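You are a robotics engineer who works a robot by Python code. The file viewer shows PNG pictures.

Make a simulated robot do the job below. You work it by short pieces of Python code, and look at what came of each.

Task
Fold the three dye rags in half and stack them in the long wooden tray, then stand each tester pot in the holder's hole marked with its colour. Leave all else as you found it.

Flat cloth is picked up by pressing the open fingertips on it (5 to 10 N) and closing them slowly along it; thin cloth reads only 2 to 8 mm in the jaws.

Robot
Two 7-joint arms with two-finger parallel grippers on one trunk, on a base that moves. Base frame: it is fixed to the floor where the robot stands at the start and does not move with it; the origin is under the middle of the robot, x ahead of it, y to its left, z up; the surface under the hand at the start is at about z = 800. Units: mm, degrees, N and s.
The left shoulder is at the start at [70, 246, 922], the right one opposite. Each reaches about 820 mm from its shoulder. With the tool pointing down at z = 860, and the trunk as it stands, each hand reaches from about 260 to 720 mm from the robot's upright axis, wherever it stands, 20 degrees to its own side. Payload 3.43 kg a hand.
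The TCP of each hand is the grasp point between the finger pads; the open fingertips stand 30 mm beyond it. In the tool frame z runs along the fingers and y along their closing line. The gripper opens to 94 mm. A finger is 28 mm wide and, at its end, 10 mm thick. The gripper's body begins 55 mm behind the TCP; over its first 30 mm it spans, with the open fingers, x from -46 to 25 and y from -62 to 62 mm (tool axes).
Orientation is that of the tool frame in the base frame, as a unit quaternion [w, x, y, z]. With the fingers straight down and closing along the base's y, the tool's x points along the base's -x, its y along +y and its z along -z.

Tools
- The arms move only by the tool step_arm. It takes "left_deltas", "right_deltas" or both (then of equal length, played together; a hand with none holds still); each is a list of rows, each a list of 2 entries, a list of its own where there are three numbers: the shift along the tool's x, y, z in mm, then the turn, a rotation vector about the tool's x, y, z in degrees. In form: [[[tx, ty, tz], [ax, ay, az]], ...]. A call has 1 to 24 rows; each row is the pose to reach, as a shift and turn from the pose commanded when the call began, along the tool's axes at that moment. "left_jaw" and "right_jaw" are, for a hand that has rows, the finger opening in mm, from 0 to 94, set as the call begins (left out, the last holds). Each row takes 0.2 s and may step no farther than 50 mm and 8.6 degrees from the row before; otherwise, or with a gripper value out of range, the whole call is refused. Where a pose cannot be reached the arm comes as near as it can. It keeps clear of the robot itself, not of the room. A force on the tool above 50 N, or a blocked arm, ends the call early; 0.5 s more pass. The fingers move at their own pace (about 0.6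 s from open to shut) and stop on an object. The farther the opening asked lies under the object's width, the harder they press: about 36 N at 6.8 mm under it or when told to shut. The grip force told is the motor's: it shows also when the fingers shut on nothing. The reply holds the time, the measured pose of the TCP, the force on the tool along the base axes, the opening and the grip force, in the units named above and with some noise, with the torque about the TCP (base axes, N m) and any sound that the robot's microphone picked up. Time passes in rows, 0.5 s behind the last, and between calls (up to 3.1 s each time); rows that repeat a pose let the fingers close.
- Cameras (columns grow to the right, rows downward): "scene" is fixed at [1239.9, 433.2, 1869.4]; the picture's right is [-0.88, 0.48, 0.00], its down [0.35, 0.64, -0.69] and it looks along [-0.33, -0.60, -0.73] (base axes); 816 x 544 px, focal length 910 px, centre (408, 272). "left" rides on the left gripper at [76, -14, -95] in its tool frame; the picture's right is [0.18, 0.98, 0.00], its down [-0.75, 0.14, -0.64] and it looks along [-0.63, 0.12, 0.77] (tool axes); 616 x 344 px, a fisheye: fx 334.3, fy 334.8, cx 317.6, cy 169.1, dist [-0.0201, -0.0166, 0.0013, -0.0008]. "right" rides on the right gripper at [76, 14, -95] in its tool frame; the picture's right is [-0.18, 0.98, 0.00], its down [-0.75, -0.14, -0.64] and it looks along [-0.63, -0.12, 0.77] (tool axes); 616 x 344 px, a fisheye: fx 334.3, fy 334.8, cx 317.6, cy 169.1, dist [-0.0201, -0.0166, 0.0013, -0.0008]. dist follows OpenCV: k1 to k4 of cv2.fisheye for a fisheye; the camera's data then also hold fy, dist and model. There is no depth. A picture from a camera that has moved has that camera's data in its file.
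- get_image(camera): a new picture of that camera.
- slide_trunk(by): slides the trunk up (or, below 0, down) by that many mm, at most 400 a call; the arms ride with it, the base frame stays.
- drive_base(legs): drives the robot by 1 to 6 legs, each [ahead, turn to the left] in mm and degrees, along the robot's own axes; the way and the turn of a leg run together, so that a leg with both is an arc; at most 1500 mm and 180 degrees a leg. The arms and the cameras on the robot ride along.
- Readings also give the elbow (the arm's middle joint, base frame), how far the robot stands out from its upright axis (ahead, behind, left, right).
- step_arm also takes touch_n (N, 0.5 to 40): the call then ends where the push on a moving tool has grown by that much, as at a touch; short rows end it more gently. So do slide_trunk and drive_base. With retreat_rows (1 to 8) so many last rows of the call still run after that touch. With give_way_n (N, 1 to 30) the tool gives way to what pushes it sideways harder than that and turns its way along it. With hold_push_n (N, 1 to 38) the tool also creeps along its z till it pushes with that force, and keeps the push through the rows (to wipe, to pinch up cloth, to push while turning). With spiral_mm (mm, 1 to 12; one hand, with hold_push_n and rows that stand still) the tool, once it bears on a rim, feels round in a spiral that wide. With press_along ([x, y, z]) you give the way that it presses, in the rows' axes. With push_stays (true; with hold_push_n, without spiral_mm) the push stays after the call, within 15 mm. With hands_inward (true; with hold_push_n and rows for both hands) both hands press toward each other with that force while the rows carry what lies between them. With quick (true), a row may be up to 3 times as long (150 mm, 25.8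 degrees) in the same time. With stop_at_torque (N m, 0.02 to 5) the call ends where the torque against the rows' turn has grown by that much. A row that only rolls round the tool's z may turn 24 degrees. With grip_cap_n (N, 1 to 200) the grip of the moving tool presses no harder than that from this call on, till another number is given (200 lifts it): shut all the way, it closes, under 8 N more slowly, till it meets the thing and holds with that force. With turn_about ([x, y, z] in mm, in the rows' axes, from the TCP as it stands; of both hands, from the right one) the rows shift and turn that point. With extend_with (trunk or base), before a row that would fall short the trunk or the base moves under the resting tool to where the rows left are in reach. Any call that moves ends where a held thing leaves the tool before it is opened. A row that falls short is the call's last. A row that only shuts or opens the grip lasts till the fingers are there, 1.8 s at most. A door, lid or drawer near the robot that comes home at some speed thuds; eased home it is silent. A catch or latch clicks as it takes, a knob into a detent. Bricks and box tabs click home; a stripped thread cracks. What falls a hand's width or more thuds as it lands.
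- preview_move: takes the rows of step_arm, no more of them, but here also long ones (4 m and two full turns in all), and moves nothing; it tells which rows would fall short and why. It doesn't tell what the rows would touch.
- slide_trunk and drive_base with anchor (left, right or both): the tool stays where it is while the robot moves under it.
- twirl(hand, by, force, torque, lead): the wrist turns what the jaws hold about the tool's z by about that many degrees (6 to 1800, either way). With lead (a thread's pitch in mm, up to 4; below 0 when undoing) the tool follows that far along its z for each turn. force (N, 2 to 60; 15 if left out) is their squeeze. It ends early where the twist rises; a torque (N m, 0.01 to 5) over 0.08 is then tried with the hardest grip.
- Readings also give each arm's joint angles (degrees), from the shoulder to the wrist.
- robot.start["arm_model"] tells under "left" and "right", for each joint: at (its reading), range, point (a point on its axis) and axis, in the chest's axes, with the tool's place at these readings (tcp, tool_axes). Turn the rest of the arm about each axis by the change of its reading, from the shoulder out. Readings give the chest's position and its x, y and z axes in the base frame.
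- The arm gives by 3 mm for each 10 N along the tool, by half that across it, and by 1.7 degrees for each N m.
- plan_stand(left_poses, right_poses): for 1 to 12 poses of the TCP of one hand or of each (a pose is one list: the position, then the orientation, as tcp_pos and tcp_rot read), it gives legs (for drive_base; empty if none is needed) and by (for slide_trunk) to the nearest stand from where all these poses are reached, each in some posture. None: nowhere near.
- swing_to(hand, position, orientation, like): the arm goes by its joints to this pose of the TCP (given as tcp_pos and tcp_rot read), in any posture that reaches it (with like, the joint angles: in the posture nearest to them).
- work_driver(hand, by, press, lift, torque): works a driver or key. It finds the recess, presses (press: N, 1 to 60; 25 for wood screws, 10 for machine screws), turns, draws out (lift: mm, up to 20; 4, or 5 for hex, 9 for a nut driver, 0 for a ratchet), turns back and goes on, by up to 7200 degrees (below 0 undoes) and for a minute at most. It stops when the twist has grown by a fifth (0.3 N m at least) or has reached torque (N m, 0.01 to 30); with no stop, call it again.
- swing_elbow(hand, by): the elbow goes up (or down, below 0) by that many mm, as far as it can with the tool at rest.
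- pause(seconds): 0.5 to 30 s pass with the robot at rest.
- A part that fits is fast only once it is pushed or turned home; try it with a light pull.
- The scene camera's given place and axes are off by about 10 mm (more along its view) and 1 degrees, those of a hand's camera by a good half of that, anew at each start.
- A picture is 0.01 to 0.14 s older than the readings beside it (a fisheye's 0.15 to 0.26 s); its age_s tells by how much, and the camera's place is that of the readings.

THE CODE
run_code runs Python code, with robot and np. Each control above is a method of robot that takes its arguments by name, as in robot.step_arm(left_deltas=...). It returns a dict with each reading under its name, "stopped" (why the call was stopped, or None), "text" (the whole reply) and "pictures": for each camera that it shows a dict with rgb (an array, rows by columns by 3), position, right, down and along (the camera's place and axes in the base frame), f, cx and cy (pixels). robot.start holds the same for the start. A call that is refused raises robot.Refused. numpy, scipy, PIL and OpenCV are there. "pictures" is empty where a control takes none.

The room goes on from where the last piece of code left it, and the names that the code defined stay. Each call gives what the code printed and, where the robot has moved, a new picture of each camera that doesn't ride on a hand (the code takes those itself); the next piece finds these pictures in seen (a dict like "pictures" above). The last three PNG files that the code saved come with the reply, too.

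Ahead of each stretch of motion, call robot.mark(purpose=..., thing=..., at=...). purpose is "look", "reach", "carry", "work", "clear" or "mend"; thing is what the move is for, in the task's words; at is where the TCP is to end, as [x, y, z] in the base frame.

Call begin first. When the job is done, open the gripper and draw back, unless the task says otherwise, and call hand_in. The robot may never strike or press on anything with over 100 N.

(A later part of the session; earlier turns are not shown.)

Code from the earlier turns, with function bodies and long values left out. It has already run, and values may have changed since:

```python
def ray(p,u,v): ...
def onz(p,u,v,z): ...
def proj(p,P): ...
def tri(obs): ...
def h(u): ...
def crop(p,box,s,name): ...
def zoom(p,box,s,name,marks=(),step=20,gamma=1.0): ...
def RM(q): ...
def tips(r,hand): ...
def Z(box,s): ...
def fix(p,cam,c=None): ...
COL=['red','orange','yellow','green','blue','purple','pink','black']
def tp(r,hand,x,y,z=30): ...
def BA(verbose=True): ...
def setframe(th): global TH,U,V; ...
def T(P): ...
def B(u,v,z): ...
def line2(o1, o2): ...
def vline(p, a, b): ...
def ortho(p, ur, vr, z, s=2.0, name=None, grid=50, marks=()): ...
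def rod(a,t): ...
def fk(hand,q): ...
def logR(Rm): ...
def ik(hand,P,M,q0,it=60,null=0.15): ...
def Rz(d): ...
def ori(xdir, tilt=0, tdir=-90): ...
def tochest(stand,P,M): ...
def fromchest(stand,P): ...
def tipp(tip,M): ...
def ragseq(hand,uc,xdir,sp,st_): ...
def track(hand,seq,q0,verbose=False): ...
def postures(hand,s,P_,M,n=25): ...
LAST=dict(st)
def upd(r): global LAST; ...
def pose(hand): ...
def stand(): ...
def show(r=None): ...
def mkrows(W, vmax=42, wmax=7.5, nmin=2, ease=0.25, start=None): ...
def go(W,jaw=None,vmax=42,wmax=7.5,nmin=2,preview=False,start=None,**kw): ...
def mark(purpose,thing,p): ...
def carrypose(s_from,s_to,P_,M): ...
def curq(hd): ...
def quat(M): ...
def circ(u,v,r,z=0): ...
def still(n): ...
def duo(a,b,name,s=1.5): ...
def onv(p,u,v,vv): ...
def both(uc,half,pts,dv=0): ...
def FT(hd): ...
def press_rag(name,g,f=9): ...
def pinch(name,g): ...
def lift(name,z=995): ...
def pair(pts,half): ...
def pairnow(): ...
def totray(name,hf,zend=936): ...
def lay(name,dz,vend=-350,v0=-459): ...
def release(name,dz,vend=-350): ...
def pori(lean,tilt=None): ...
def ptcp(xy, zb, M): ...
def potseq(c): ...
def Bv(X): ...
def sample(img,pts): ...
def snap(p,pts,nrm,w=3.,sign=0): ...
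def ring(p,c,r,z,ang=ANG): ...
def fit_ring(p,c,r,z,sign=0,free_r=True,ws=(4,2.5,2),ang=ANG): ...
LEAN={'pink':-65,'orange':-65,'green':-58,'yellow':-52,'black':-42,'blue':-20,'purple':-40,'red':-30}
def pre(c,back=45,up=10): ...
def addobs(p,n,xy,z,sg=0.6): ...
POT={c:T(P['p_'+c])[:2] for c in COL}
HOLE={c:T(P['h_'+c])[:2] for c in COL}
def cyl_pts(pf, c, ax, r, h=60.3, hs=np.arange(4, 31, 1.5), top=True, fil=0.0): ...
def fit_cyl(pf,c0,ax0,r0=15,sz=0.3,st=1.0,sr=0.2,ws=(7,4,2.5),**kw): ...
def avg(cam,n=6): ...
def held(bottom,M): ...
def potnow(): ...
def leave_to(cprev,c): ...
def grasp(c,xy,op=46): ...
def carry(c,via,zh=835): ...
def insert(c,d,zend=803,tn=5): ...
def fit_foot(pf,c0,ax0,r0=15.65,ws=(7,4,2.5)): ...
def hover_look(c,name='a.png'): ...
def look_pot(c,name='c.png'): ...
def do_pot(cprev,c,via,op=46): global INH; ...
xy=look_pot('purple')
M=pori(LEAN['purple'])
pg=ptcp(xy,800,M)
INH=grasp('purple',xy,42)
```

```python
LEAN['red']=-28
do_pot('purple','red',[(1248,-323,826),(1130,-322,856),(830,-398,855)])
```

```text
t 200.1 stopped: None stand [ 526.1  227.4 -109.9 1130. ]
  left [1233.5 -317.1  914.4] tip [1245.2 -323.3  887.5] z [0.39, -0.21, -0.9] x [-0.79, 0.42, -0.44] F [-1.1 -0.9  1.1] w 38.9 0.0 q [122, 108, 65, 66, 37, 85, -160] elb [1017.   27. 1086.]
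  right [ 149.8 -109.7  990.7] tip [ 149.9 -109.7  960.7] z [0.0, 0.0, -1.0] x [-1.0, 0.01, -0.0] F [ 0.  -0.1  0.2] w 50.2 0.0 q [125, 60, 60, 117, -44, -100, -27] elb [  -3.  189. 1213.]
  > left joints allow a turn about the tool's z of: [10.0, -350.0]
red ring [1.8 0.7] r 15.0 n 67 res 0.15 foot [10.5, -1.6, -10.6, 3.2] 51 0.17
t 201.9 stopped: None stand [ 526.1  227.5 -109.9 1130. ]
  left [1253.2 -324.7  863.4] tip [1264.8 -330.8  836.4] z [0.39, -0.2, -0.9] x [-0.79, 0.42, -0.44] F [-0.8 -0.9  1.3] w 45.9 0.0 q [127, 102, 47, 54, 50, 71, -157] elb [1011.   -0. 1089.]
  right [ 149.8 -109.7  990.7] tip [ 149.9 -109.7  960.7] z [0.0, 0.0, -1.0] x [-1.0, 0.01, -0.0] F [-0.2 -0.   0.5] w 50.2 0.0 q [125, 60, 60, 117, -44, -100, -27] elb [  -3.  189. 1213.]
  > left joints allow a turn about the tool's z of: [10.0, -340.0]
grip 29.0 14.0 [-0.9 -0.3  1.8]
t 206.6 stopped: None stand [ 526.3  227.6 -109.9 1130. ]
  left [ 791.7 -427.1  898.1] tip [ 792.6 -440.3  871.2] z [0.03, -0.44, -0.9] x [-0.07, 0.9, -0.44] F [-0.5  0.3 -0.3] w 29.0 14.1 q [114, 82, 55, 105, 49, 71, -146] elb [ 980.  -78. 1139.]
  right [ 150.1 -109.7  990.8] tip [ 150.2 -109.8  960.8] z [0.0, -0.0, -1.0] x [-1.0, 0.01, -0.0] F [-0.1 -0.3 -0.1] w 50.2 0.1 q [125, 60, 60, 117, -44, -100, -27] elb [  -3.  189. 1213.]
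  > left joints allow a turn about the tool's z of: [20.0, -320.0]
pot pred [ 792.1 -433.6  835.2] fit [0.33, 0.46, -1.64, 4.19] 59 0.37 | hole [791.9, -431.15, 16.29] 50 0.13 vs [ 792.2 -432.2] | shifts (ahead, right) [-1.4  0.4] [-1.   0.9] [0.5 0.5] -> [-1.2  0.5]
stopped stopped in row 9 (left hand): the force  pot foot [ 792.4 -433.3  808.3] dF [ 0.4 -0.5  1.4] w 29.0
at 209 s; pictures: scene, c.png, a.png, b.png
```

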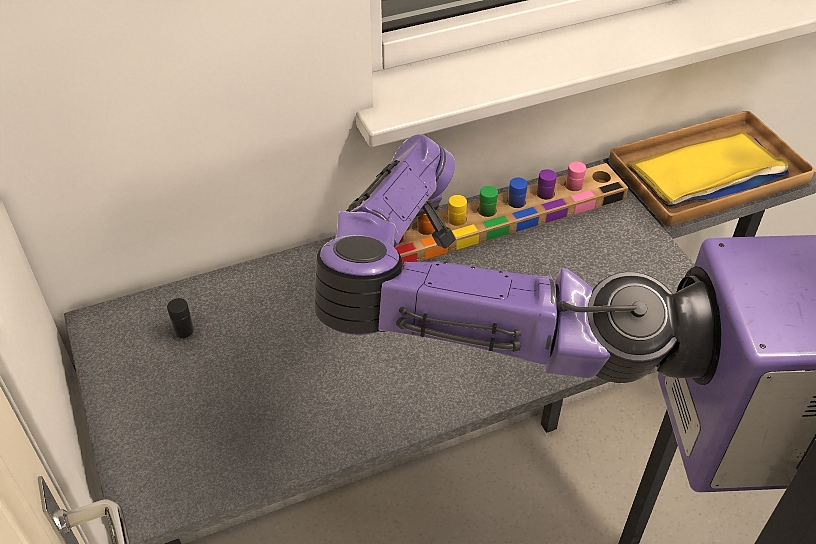

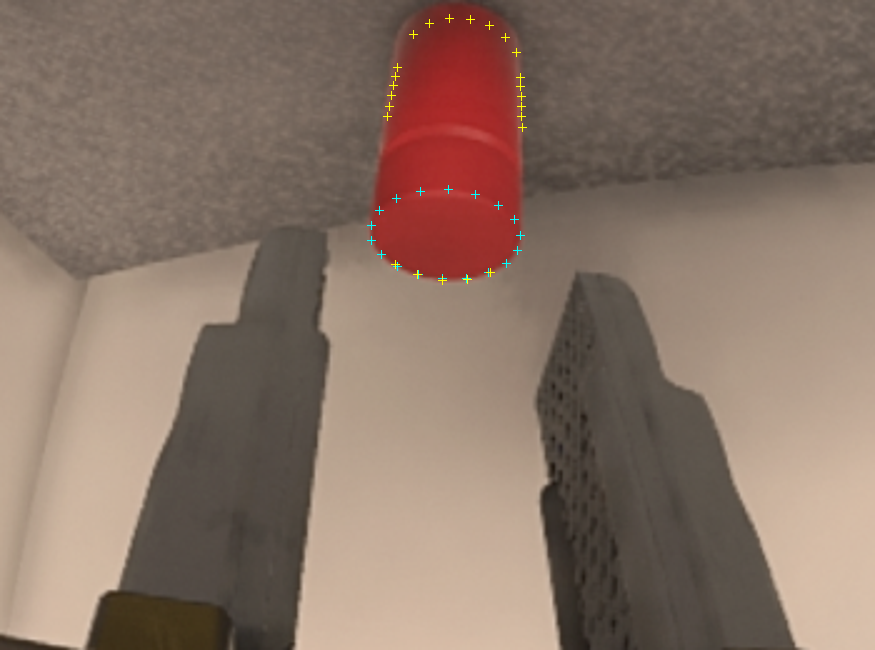

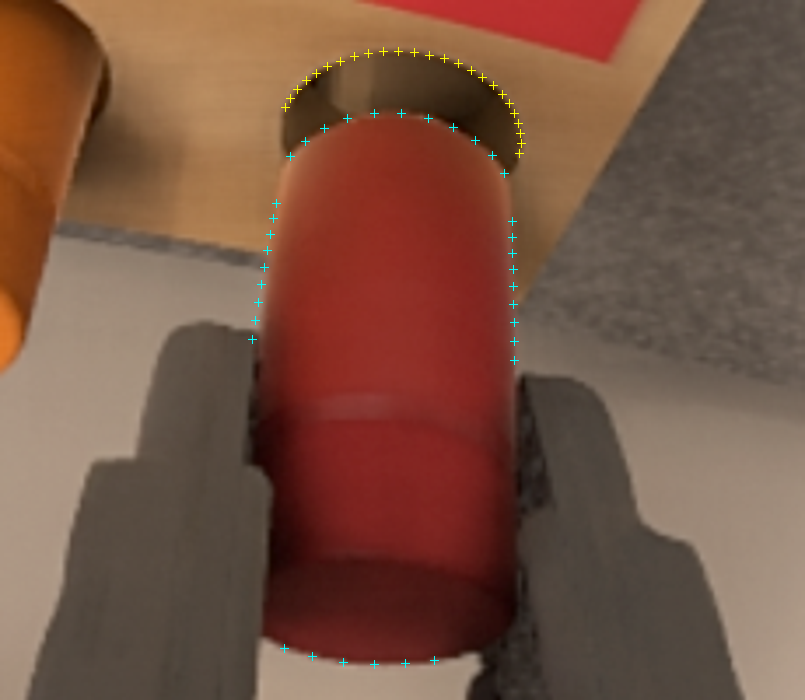

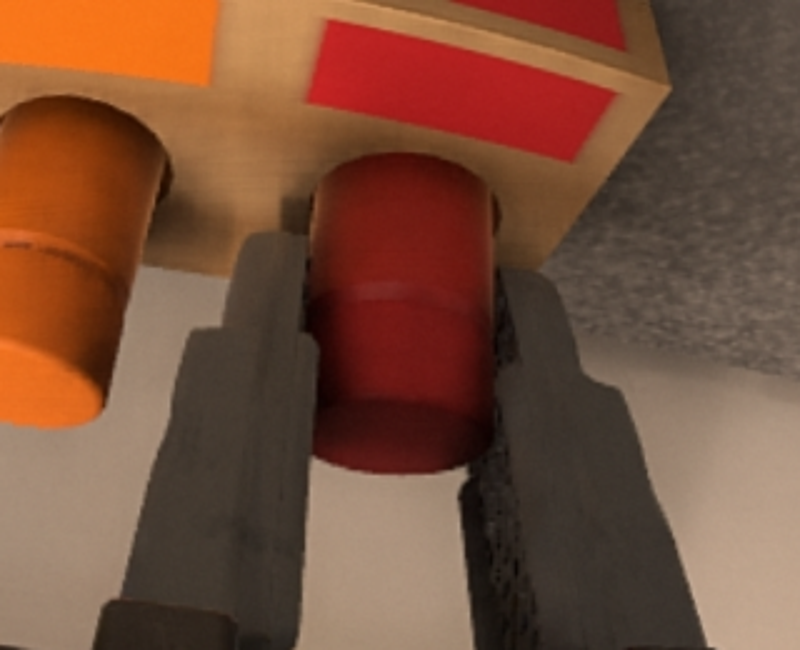

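```python
do_pot('red','black',[(1149,-384,826),(1020,-362,855),(432,-376,858)])
```

```text
t 212.6 stopped: None stand [ 526.   227.5 -109.9 1130. ]
  left [1136.2 -375.2  914.1] tip [1147.  -382.7  887.1] z [0.36, -0.25, -0.9] x [-0.73, 0.52, -0.44] F [-0.7 -0.4  1.1] w 39.0 0.0 q [121, 102, 60, 76, 38, 86, -151] elb [1013.    3. 1098.]
  right [ 149.8 -109.7  990.7] tip [ 149.9 -109.8  960.7] z [0.0, -0.0, -1.0] x [-1.0, 0.01, -0.0] F [-0.6 -0.3 -0.1] w 50.2 0.0 q [125, 60, 60, 117, -44, -100, -27] elb [  -3.  189. 1213.]
  > left joints allow a turn about the tool's z of: [20.0, -340.0]
black ring [2.3 0.7] r 15.0 n 66 res 0.18 foot [2.3, -1.6, -0.6, 2.9] 40 0.12
t 214.3 stopped: None stand [ 526.1  227.4 -109.9 1130. ]
  left [1154.  -386.3  863.5] tip [1164.8 -393.7  836.5] z [0.36, -0.25, -0.9] x [-0.74, 0.52, -0.44] F [-0.7 -0.7  0.8] w 46.1 0.0 q [121, 97, 47, 67, 50, 71, -146] elb [1007.  -21. 1106.]
  right [ 149.9 -109.8  990.7] tip [ 150.  -109.8  960.7] z [0.0, 0.0, -1.0] x [-1.0, 0.01, -0.0] F [-0.5 -0.1  0.2] w 50.2 0.0 q [125, 60, 60, 117, -44, -100, -27] elb [  -3.  189. 1213.]
  > left joints allow a turn about the tool's z of: [20.0, -330.0]
grip 29.0 13.5 [-0.2 -0.5  0.8]
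t 220.4 stopped: None stand [ 525.9  227.5 -109.9 1130. ]
  left [ 401.  -428.5  900.3] tip [ 398.1 -441.5  873.4] z [-0.1, -0.43, -0.9] x [0.18, 0.88, -0.44] F [-0.2  0.6 -0.3] w 29.0 14.0 q [97, 22, 70, 75, 56, 74, -132] elb [ 715. -211. 1154.]
  right [ 149.8 -109.7  990.6] tip [ 149.9 -109.8  960.6] z [0.0, -0.0, -1.0] x [-1.0, 0.01, -0.0] F [-0.4 -0.3  0.2] w 50.2 0.0 q [125, 60, 60, 117, -44, -100, -27] elb [  -3.  189. 1213.]
  > left joints allow a turn about the tool's z of: [40.0, -350.0]
pot pred [ 399.6 -435.4  837. ] fit [0.0, 0.27, 1.05, 3.26] 61 0.33 | hole [400.45, -433.98, 16.29] 50 0.1 vs [ 400.1 -433. ] | shifts (ahead, right) [-0.6  1.4] [-0.   1.6] [-0.6  1. ] -> [-0.6  1.4]
stopped stopped in row 10 (left hand): the force pot foot [ 400.9 -435.7  808. ] dF [ 0.2 -0.7  0.8] w 29.0
at 223 s; pictures: scene, c.png, a.png, b.png
```

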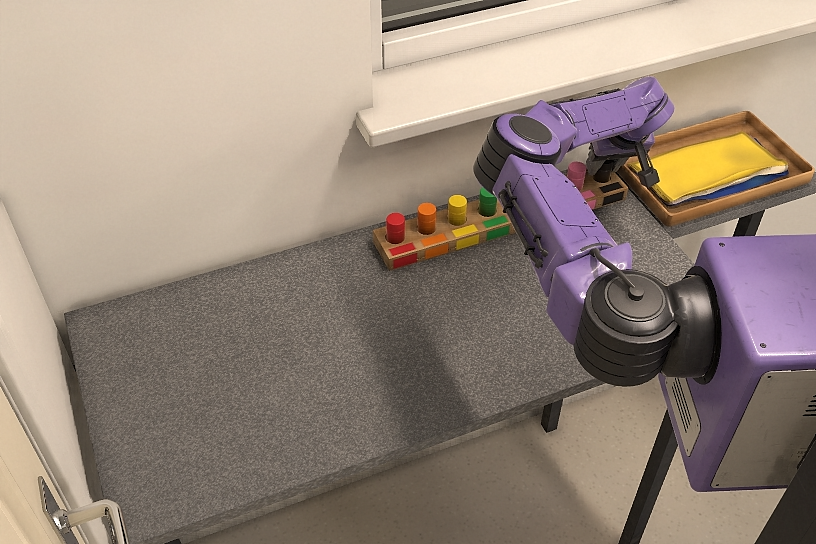

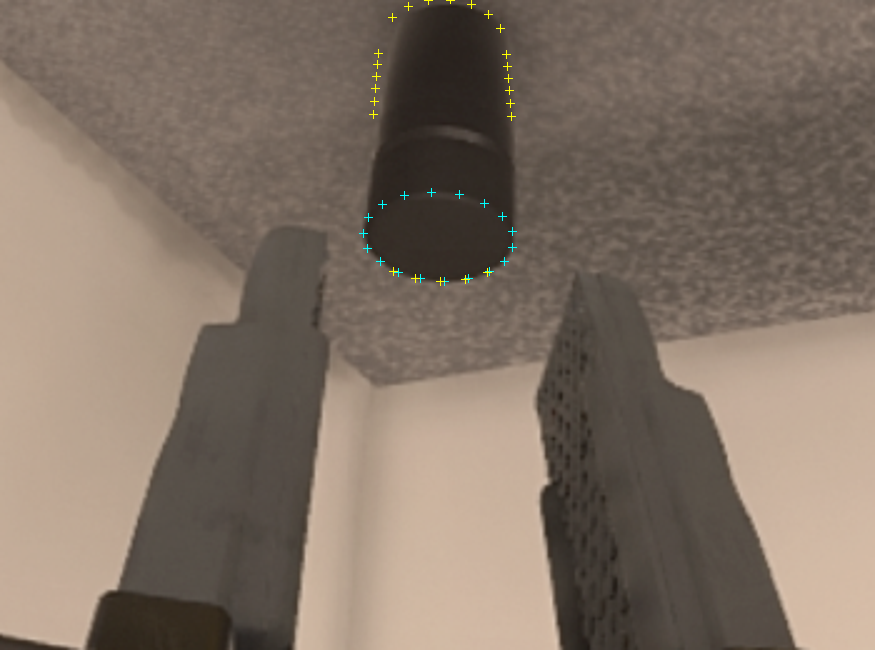

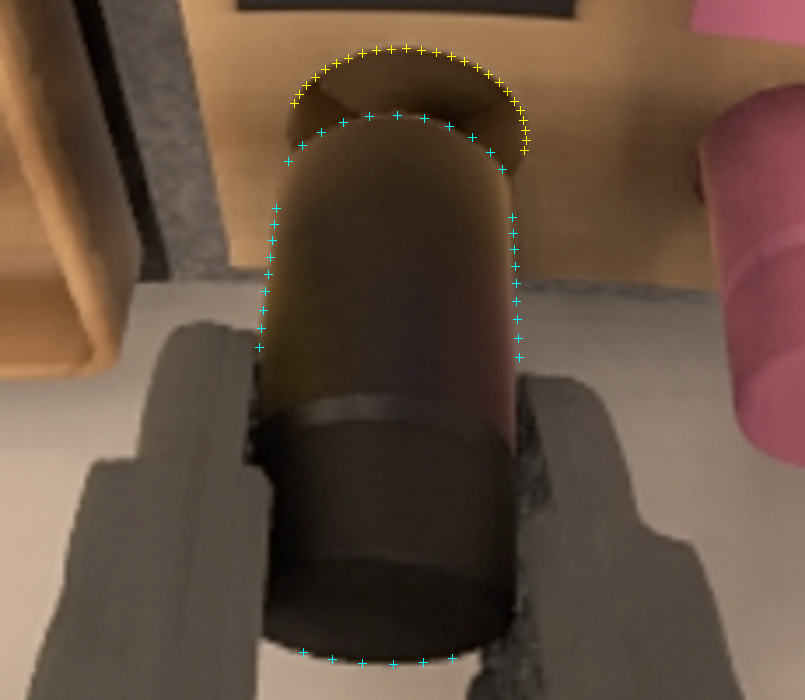

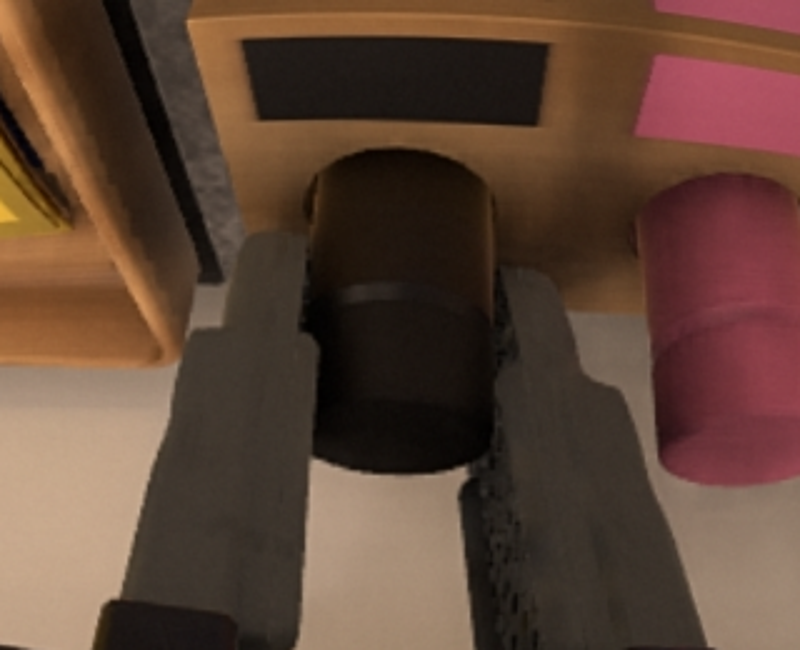

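```python
p,m=pose('left'); w1=p-38*m[:,2]; rest=np.array([930,-220,1000.])
W={'left':[(w1,m),(w1+[40,35,22],pori(-98)),(np.array([680,-290,975.]),pori(-80)),(rest,pori(-55))]}
rows=mkrows(W,vmax=45)['left']; r=robot.preview_move(left_deltas=rows); print(r['text']); assert 'every row' in r['text']
mark('clear','black tester pot',rest)
upd(robot.step_arm(left_deltas=still(1),left_jaw=39)); assert LAST['left_gripper_width']>36
r=upd(robot.step_arm(left_deltas=rows)); show(r)
sf=avg('scene',8); Sf=fix(sf,'scene')
zoom(sf,(360,140,640,280),5.5,'a.png',step=0); zoom(sf,(600,100,816,240),6,'b.png',step=0)
for c in COL:
    f=fit_ring(Sf,HOLE[c],15,868,0,ws=(3,2,2),free_r=False); print(c,'cap centre minus hole centre',(f[0][:2]-HOLE[c]).round(1),f[1],round(f[2],2))
Rf_=avg('right',5); zoom(Rf_,(0,0,616,344),2.2,'c.png',step=0);
```

```text
every row is in reach
t 227.5 stopped: None stand [ 526.   227.4 -109.9 1131.3]
  left [ 931.1 -220.9 1002.1] tip [ 938.6 -231.8  975.2] z [0.25, -0.36, -0.9] x [-0.51, 0.74, -0.44] F [-0.7 -0.6  0.3] w 39.0 0.0 q [113, 131, 84, 139, 26, 119, -162] elb [1010.  139. 1063.]
  right [ 149.8 -109.7  990.6] tip [ 149.9 -109.7  960.6] z [0.0, 0.0, -1.0] x [-1.0, 0.01, -0.0] F [-0.6 -0.5  0.2] w 50.2 0.1 q [124, 60, 60, 117, -44, -100, -27] elb [  -3.  188. 1214.]
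  > left joints allow a turn about the tool's z of: [30.0, -360.0]
red cap centre minus hole centre [ 3.3 -6.7] 19 0.29
orange cap centre minus hole centre [-4.9  1.4] 35 0.4
yellow cap centre minus hole centre [ 0.2 -0.5] 56 0.12
green cap centre minus hole centre [-1.3 -1.4] 72 0.22
blue cap centre minus hole centre [-0.7 -1. ] 71 0.15
purple cap centre minus hole centre [-0.1 -1. ] 71 0.16
pink cap centre minus hole centre [-1.2  0.3] 72 0.13
black cap centre minus hole centre [-0.6 -0.7] 66 0.13
at 227 s; pictures: scene, a.png, b.png, c.png
```

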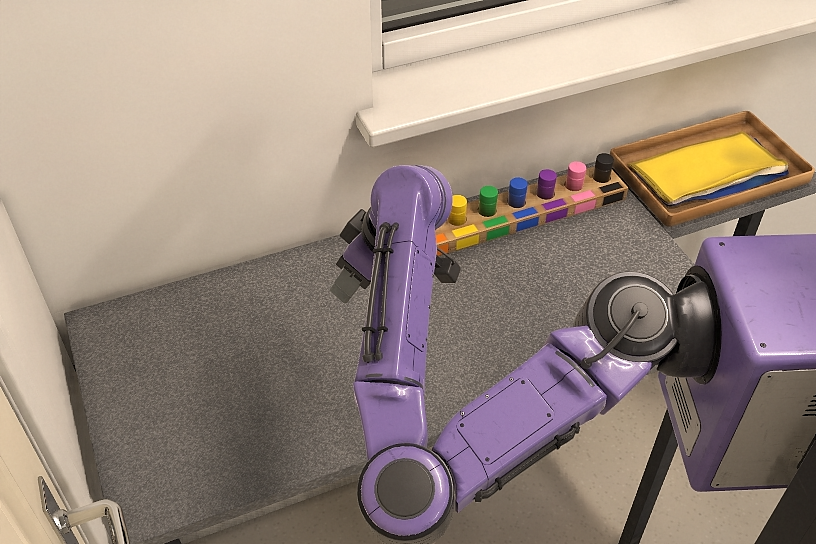

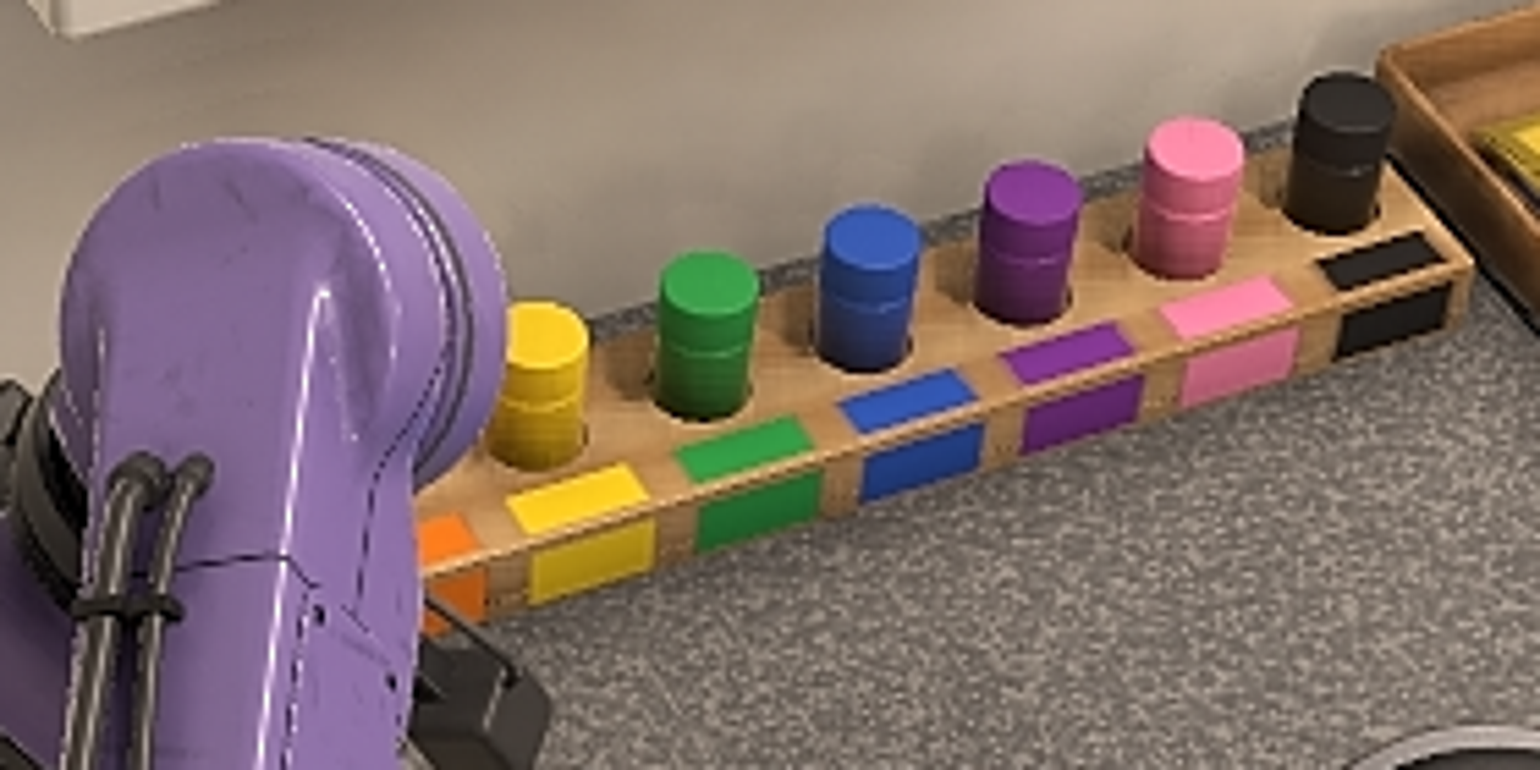

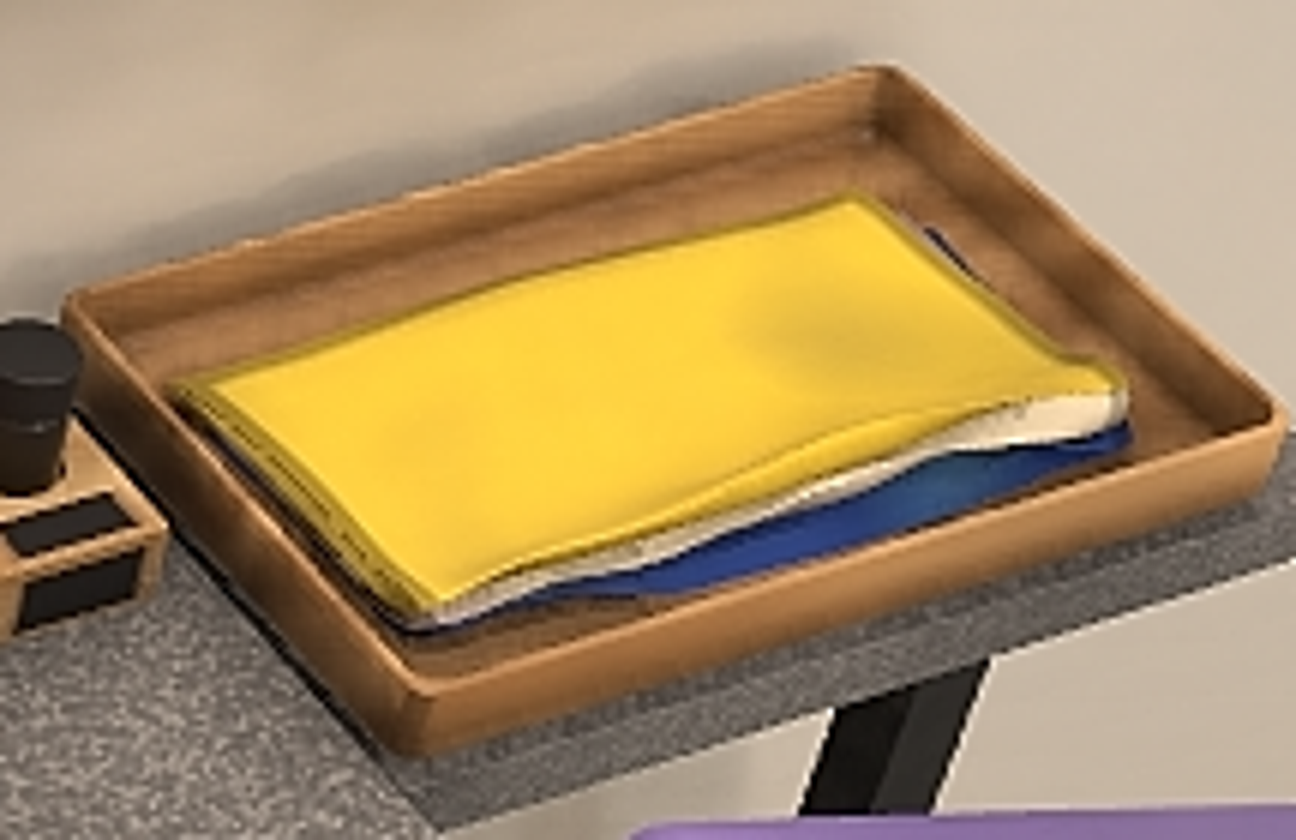

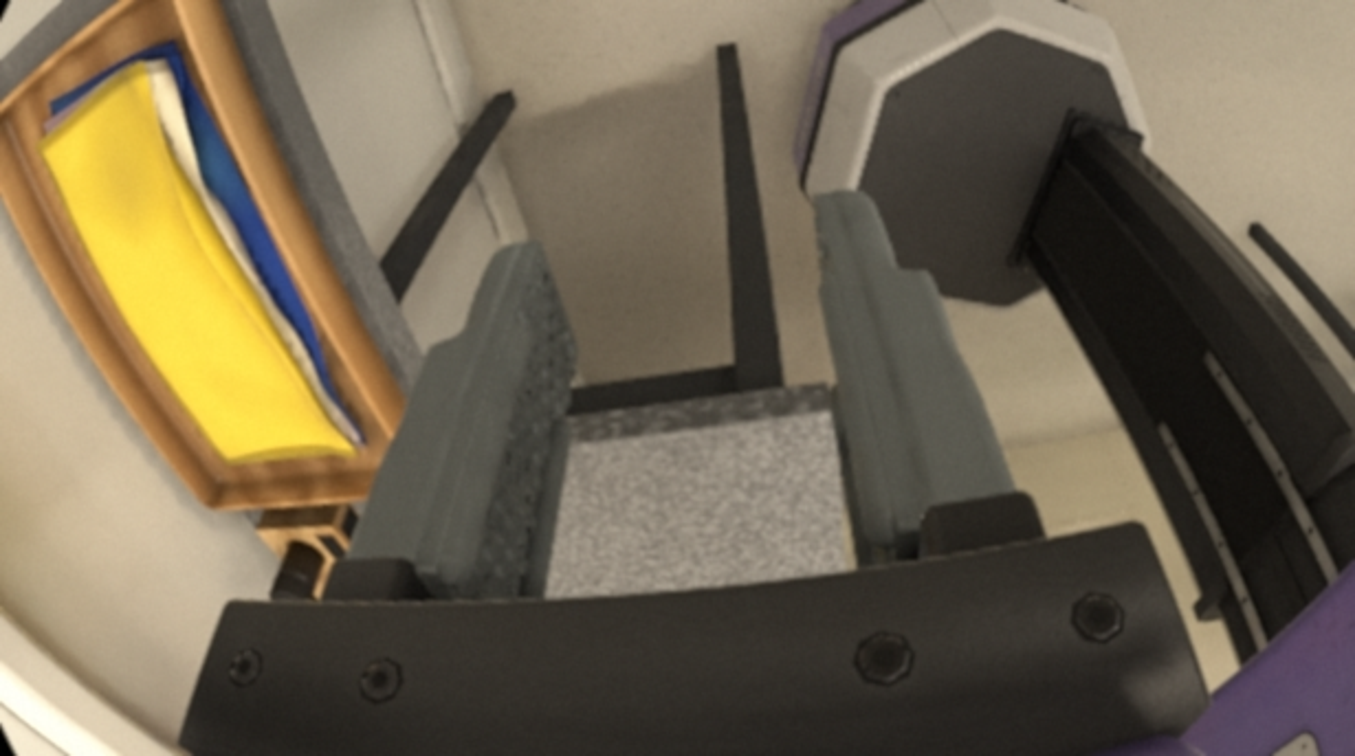

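```python
p=avg('left',5); zoom(p,(0,0,616,344),2.2,'a.png',[tuple(q) for c in ('red','orange') for q in ring(fix(p,'left'),HOLE[c],15,868)[0][::9]],step=0);
```

```text
at 227 s; pictures: a.png
```

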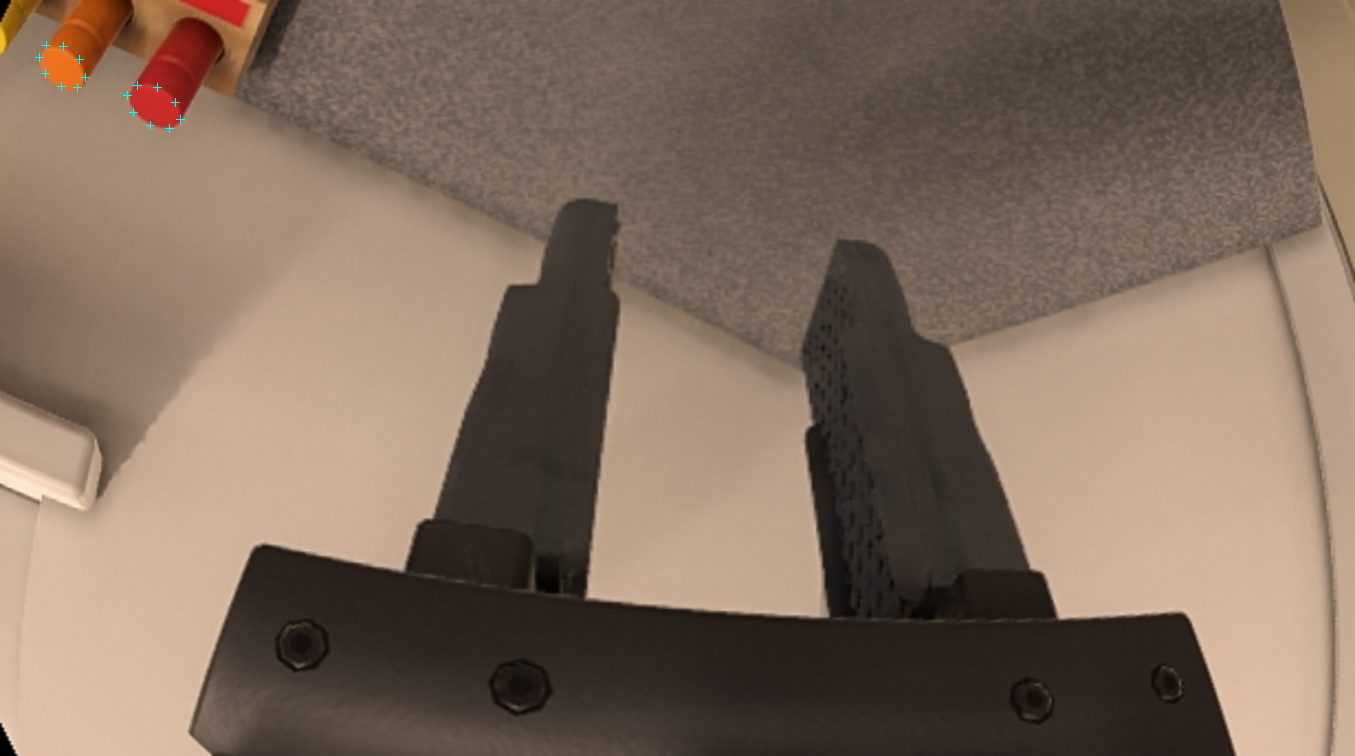

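Request:
hand_in()

```text
Handed in.
```

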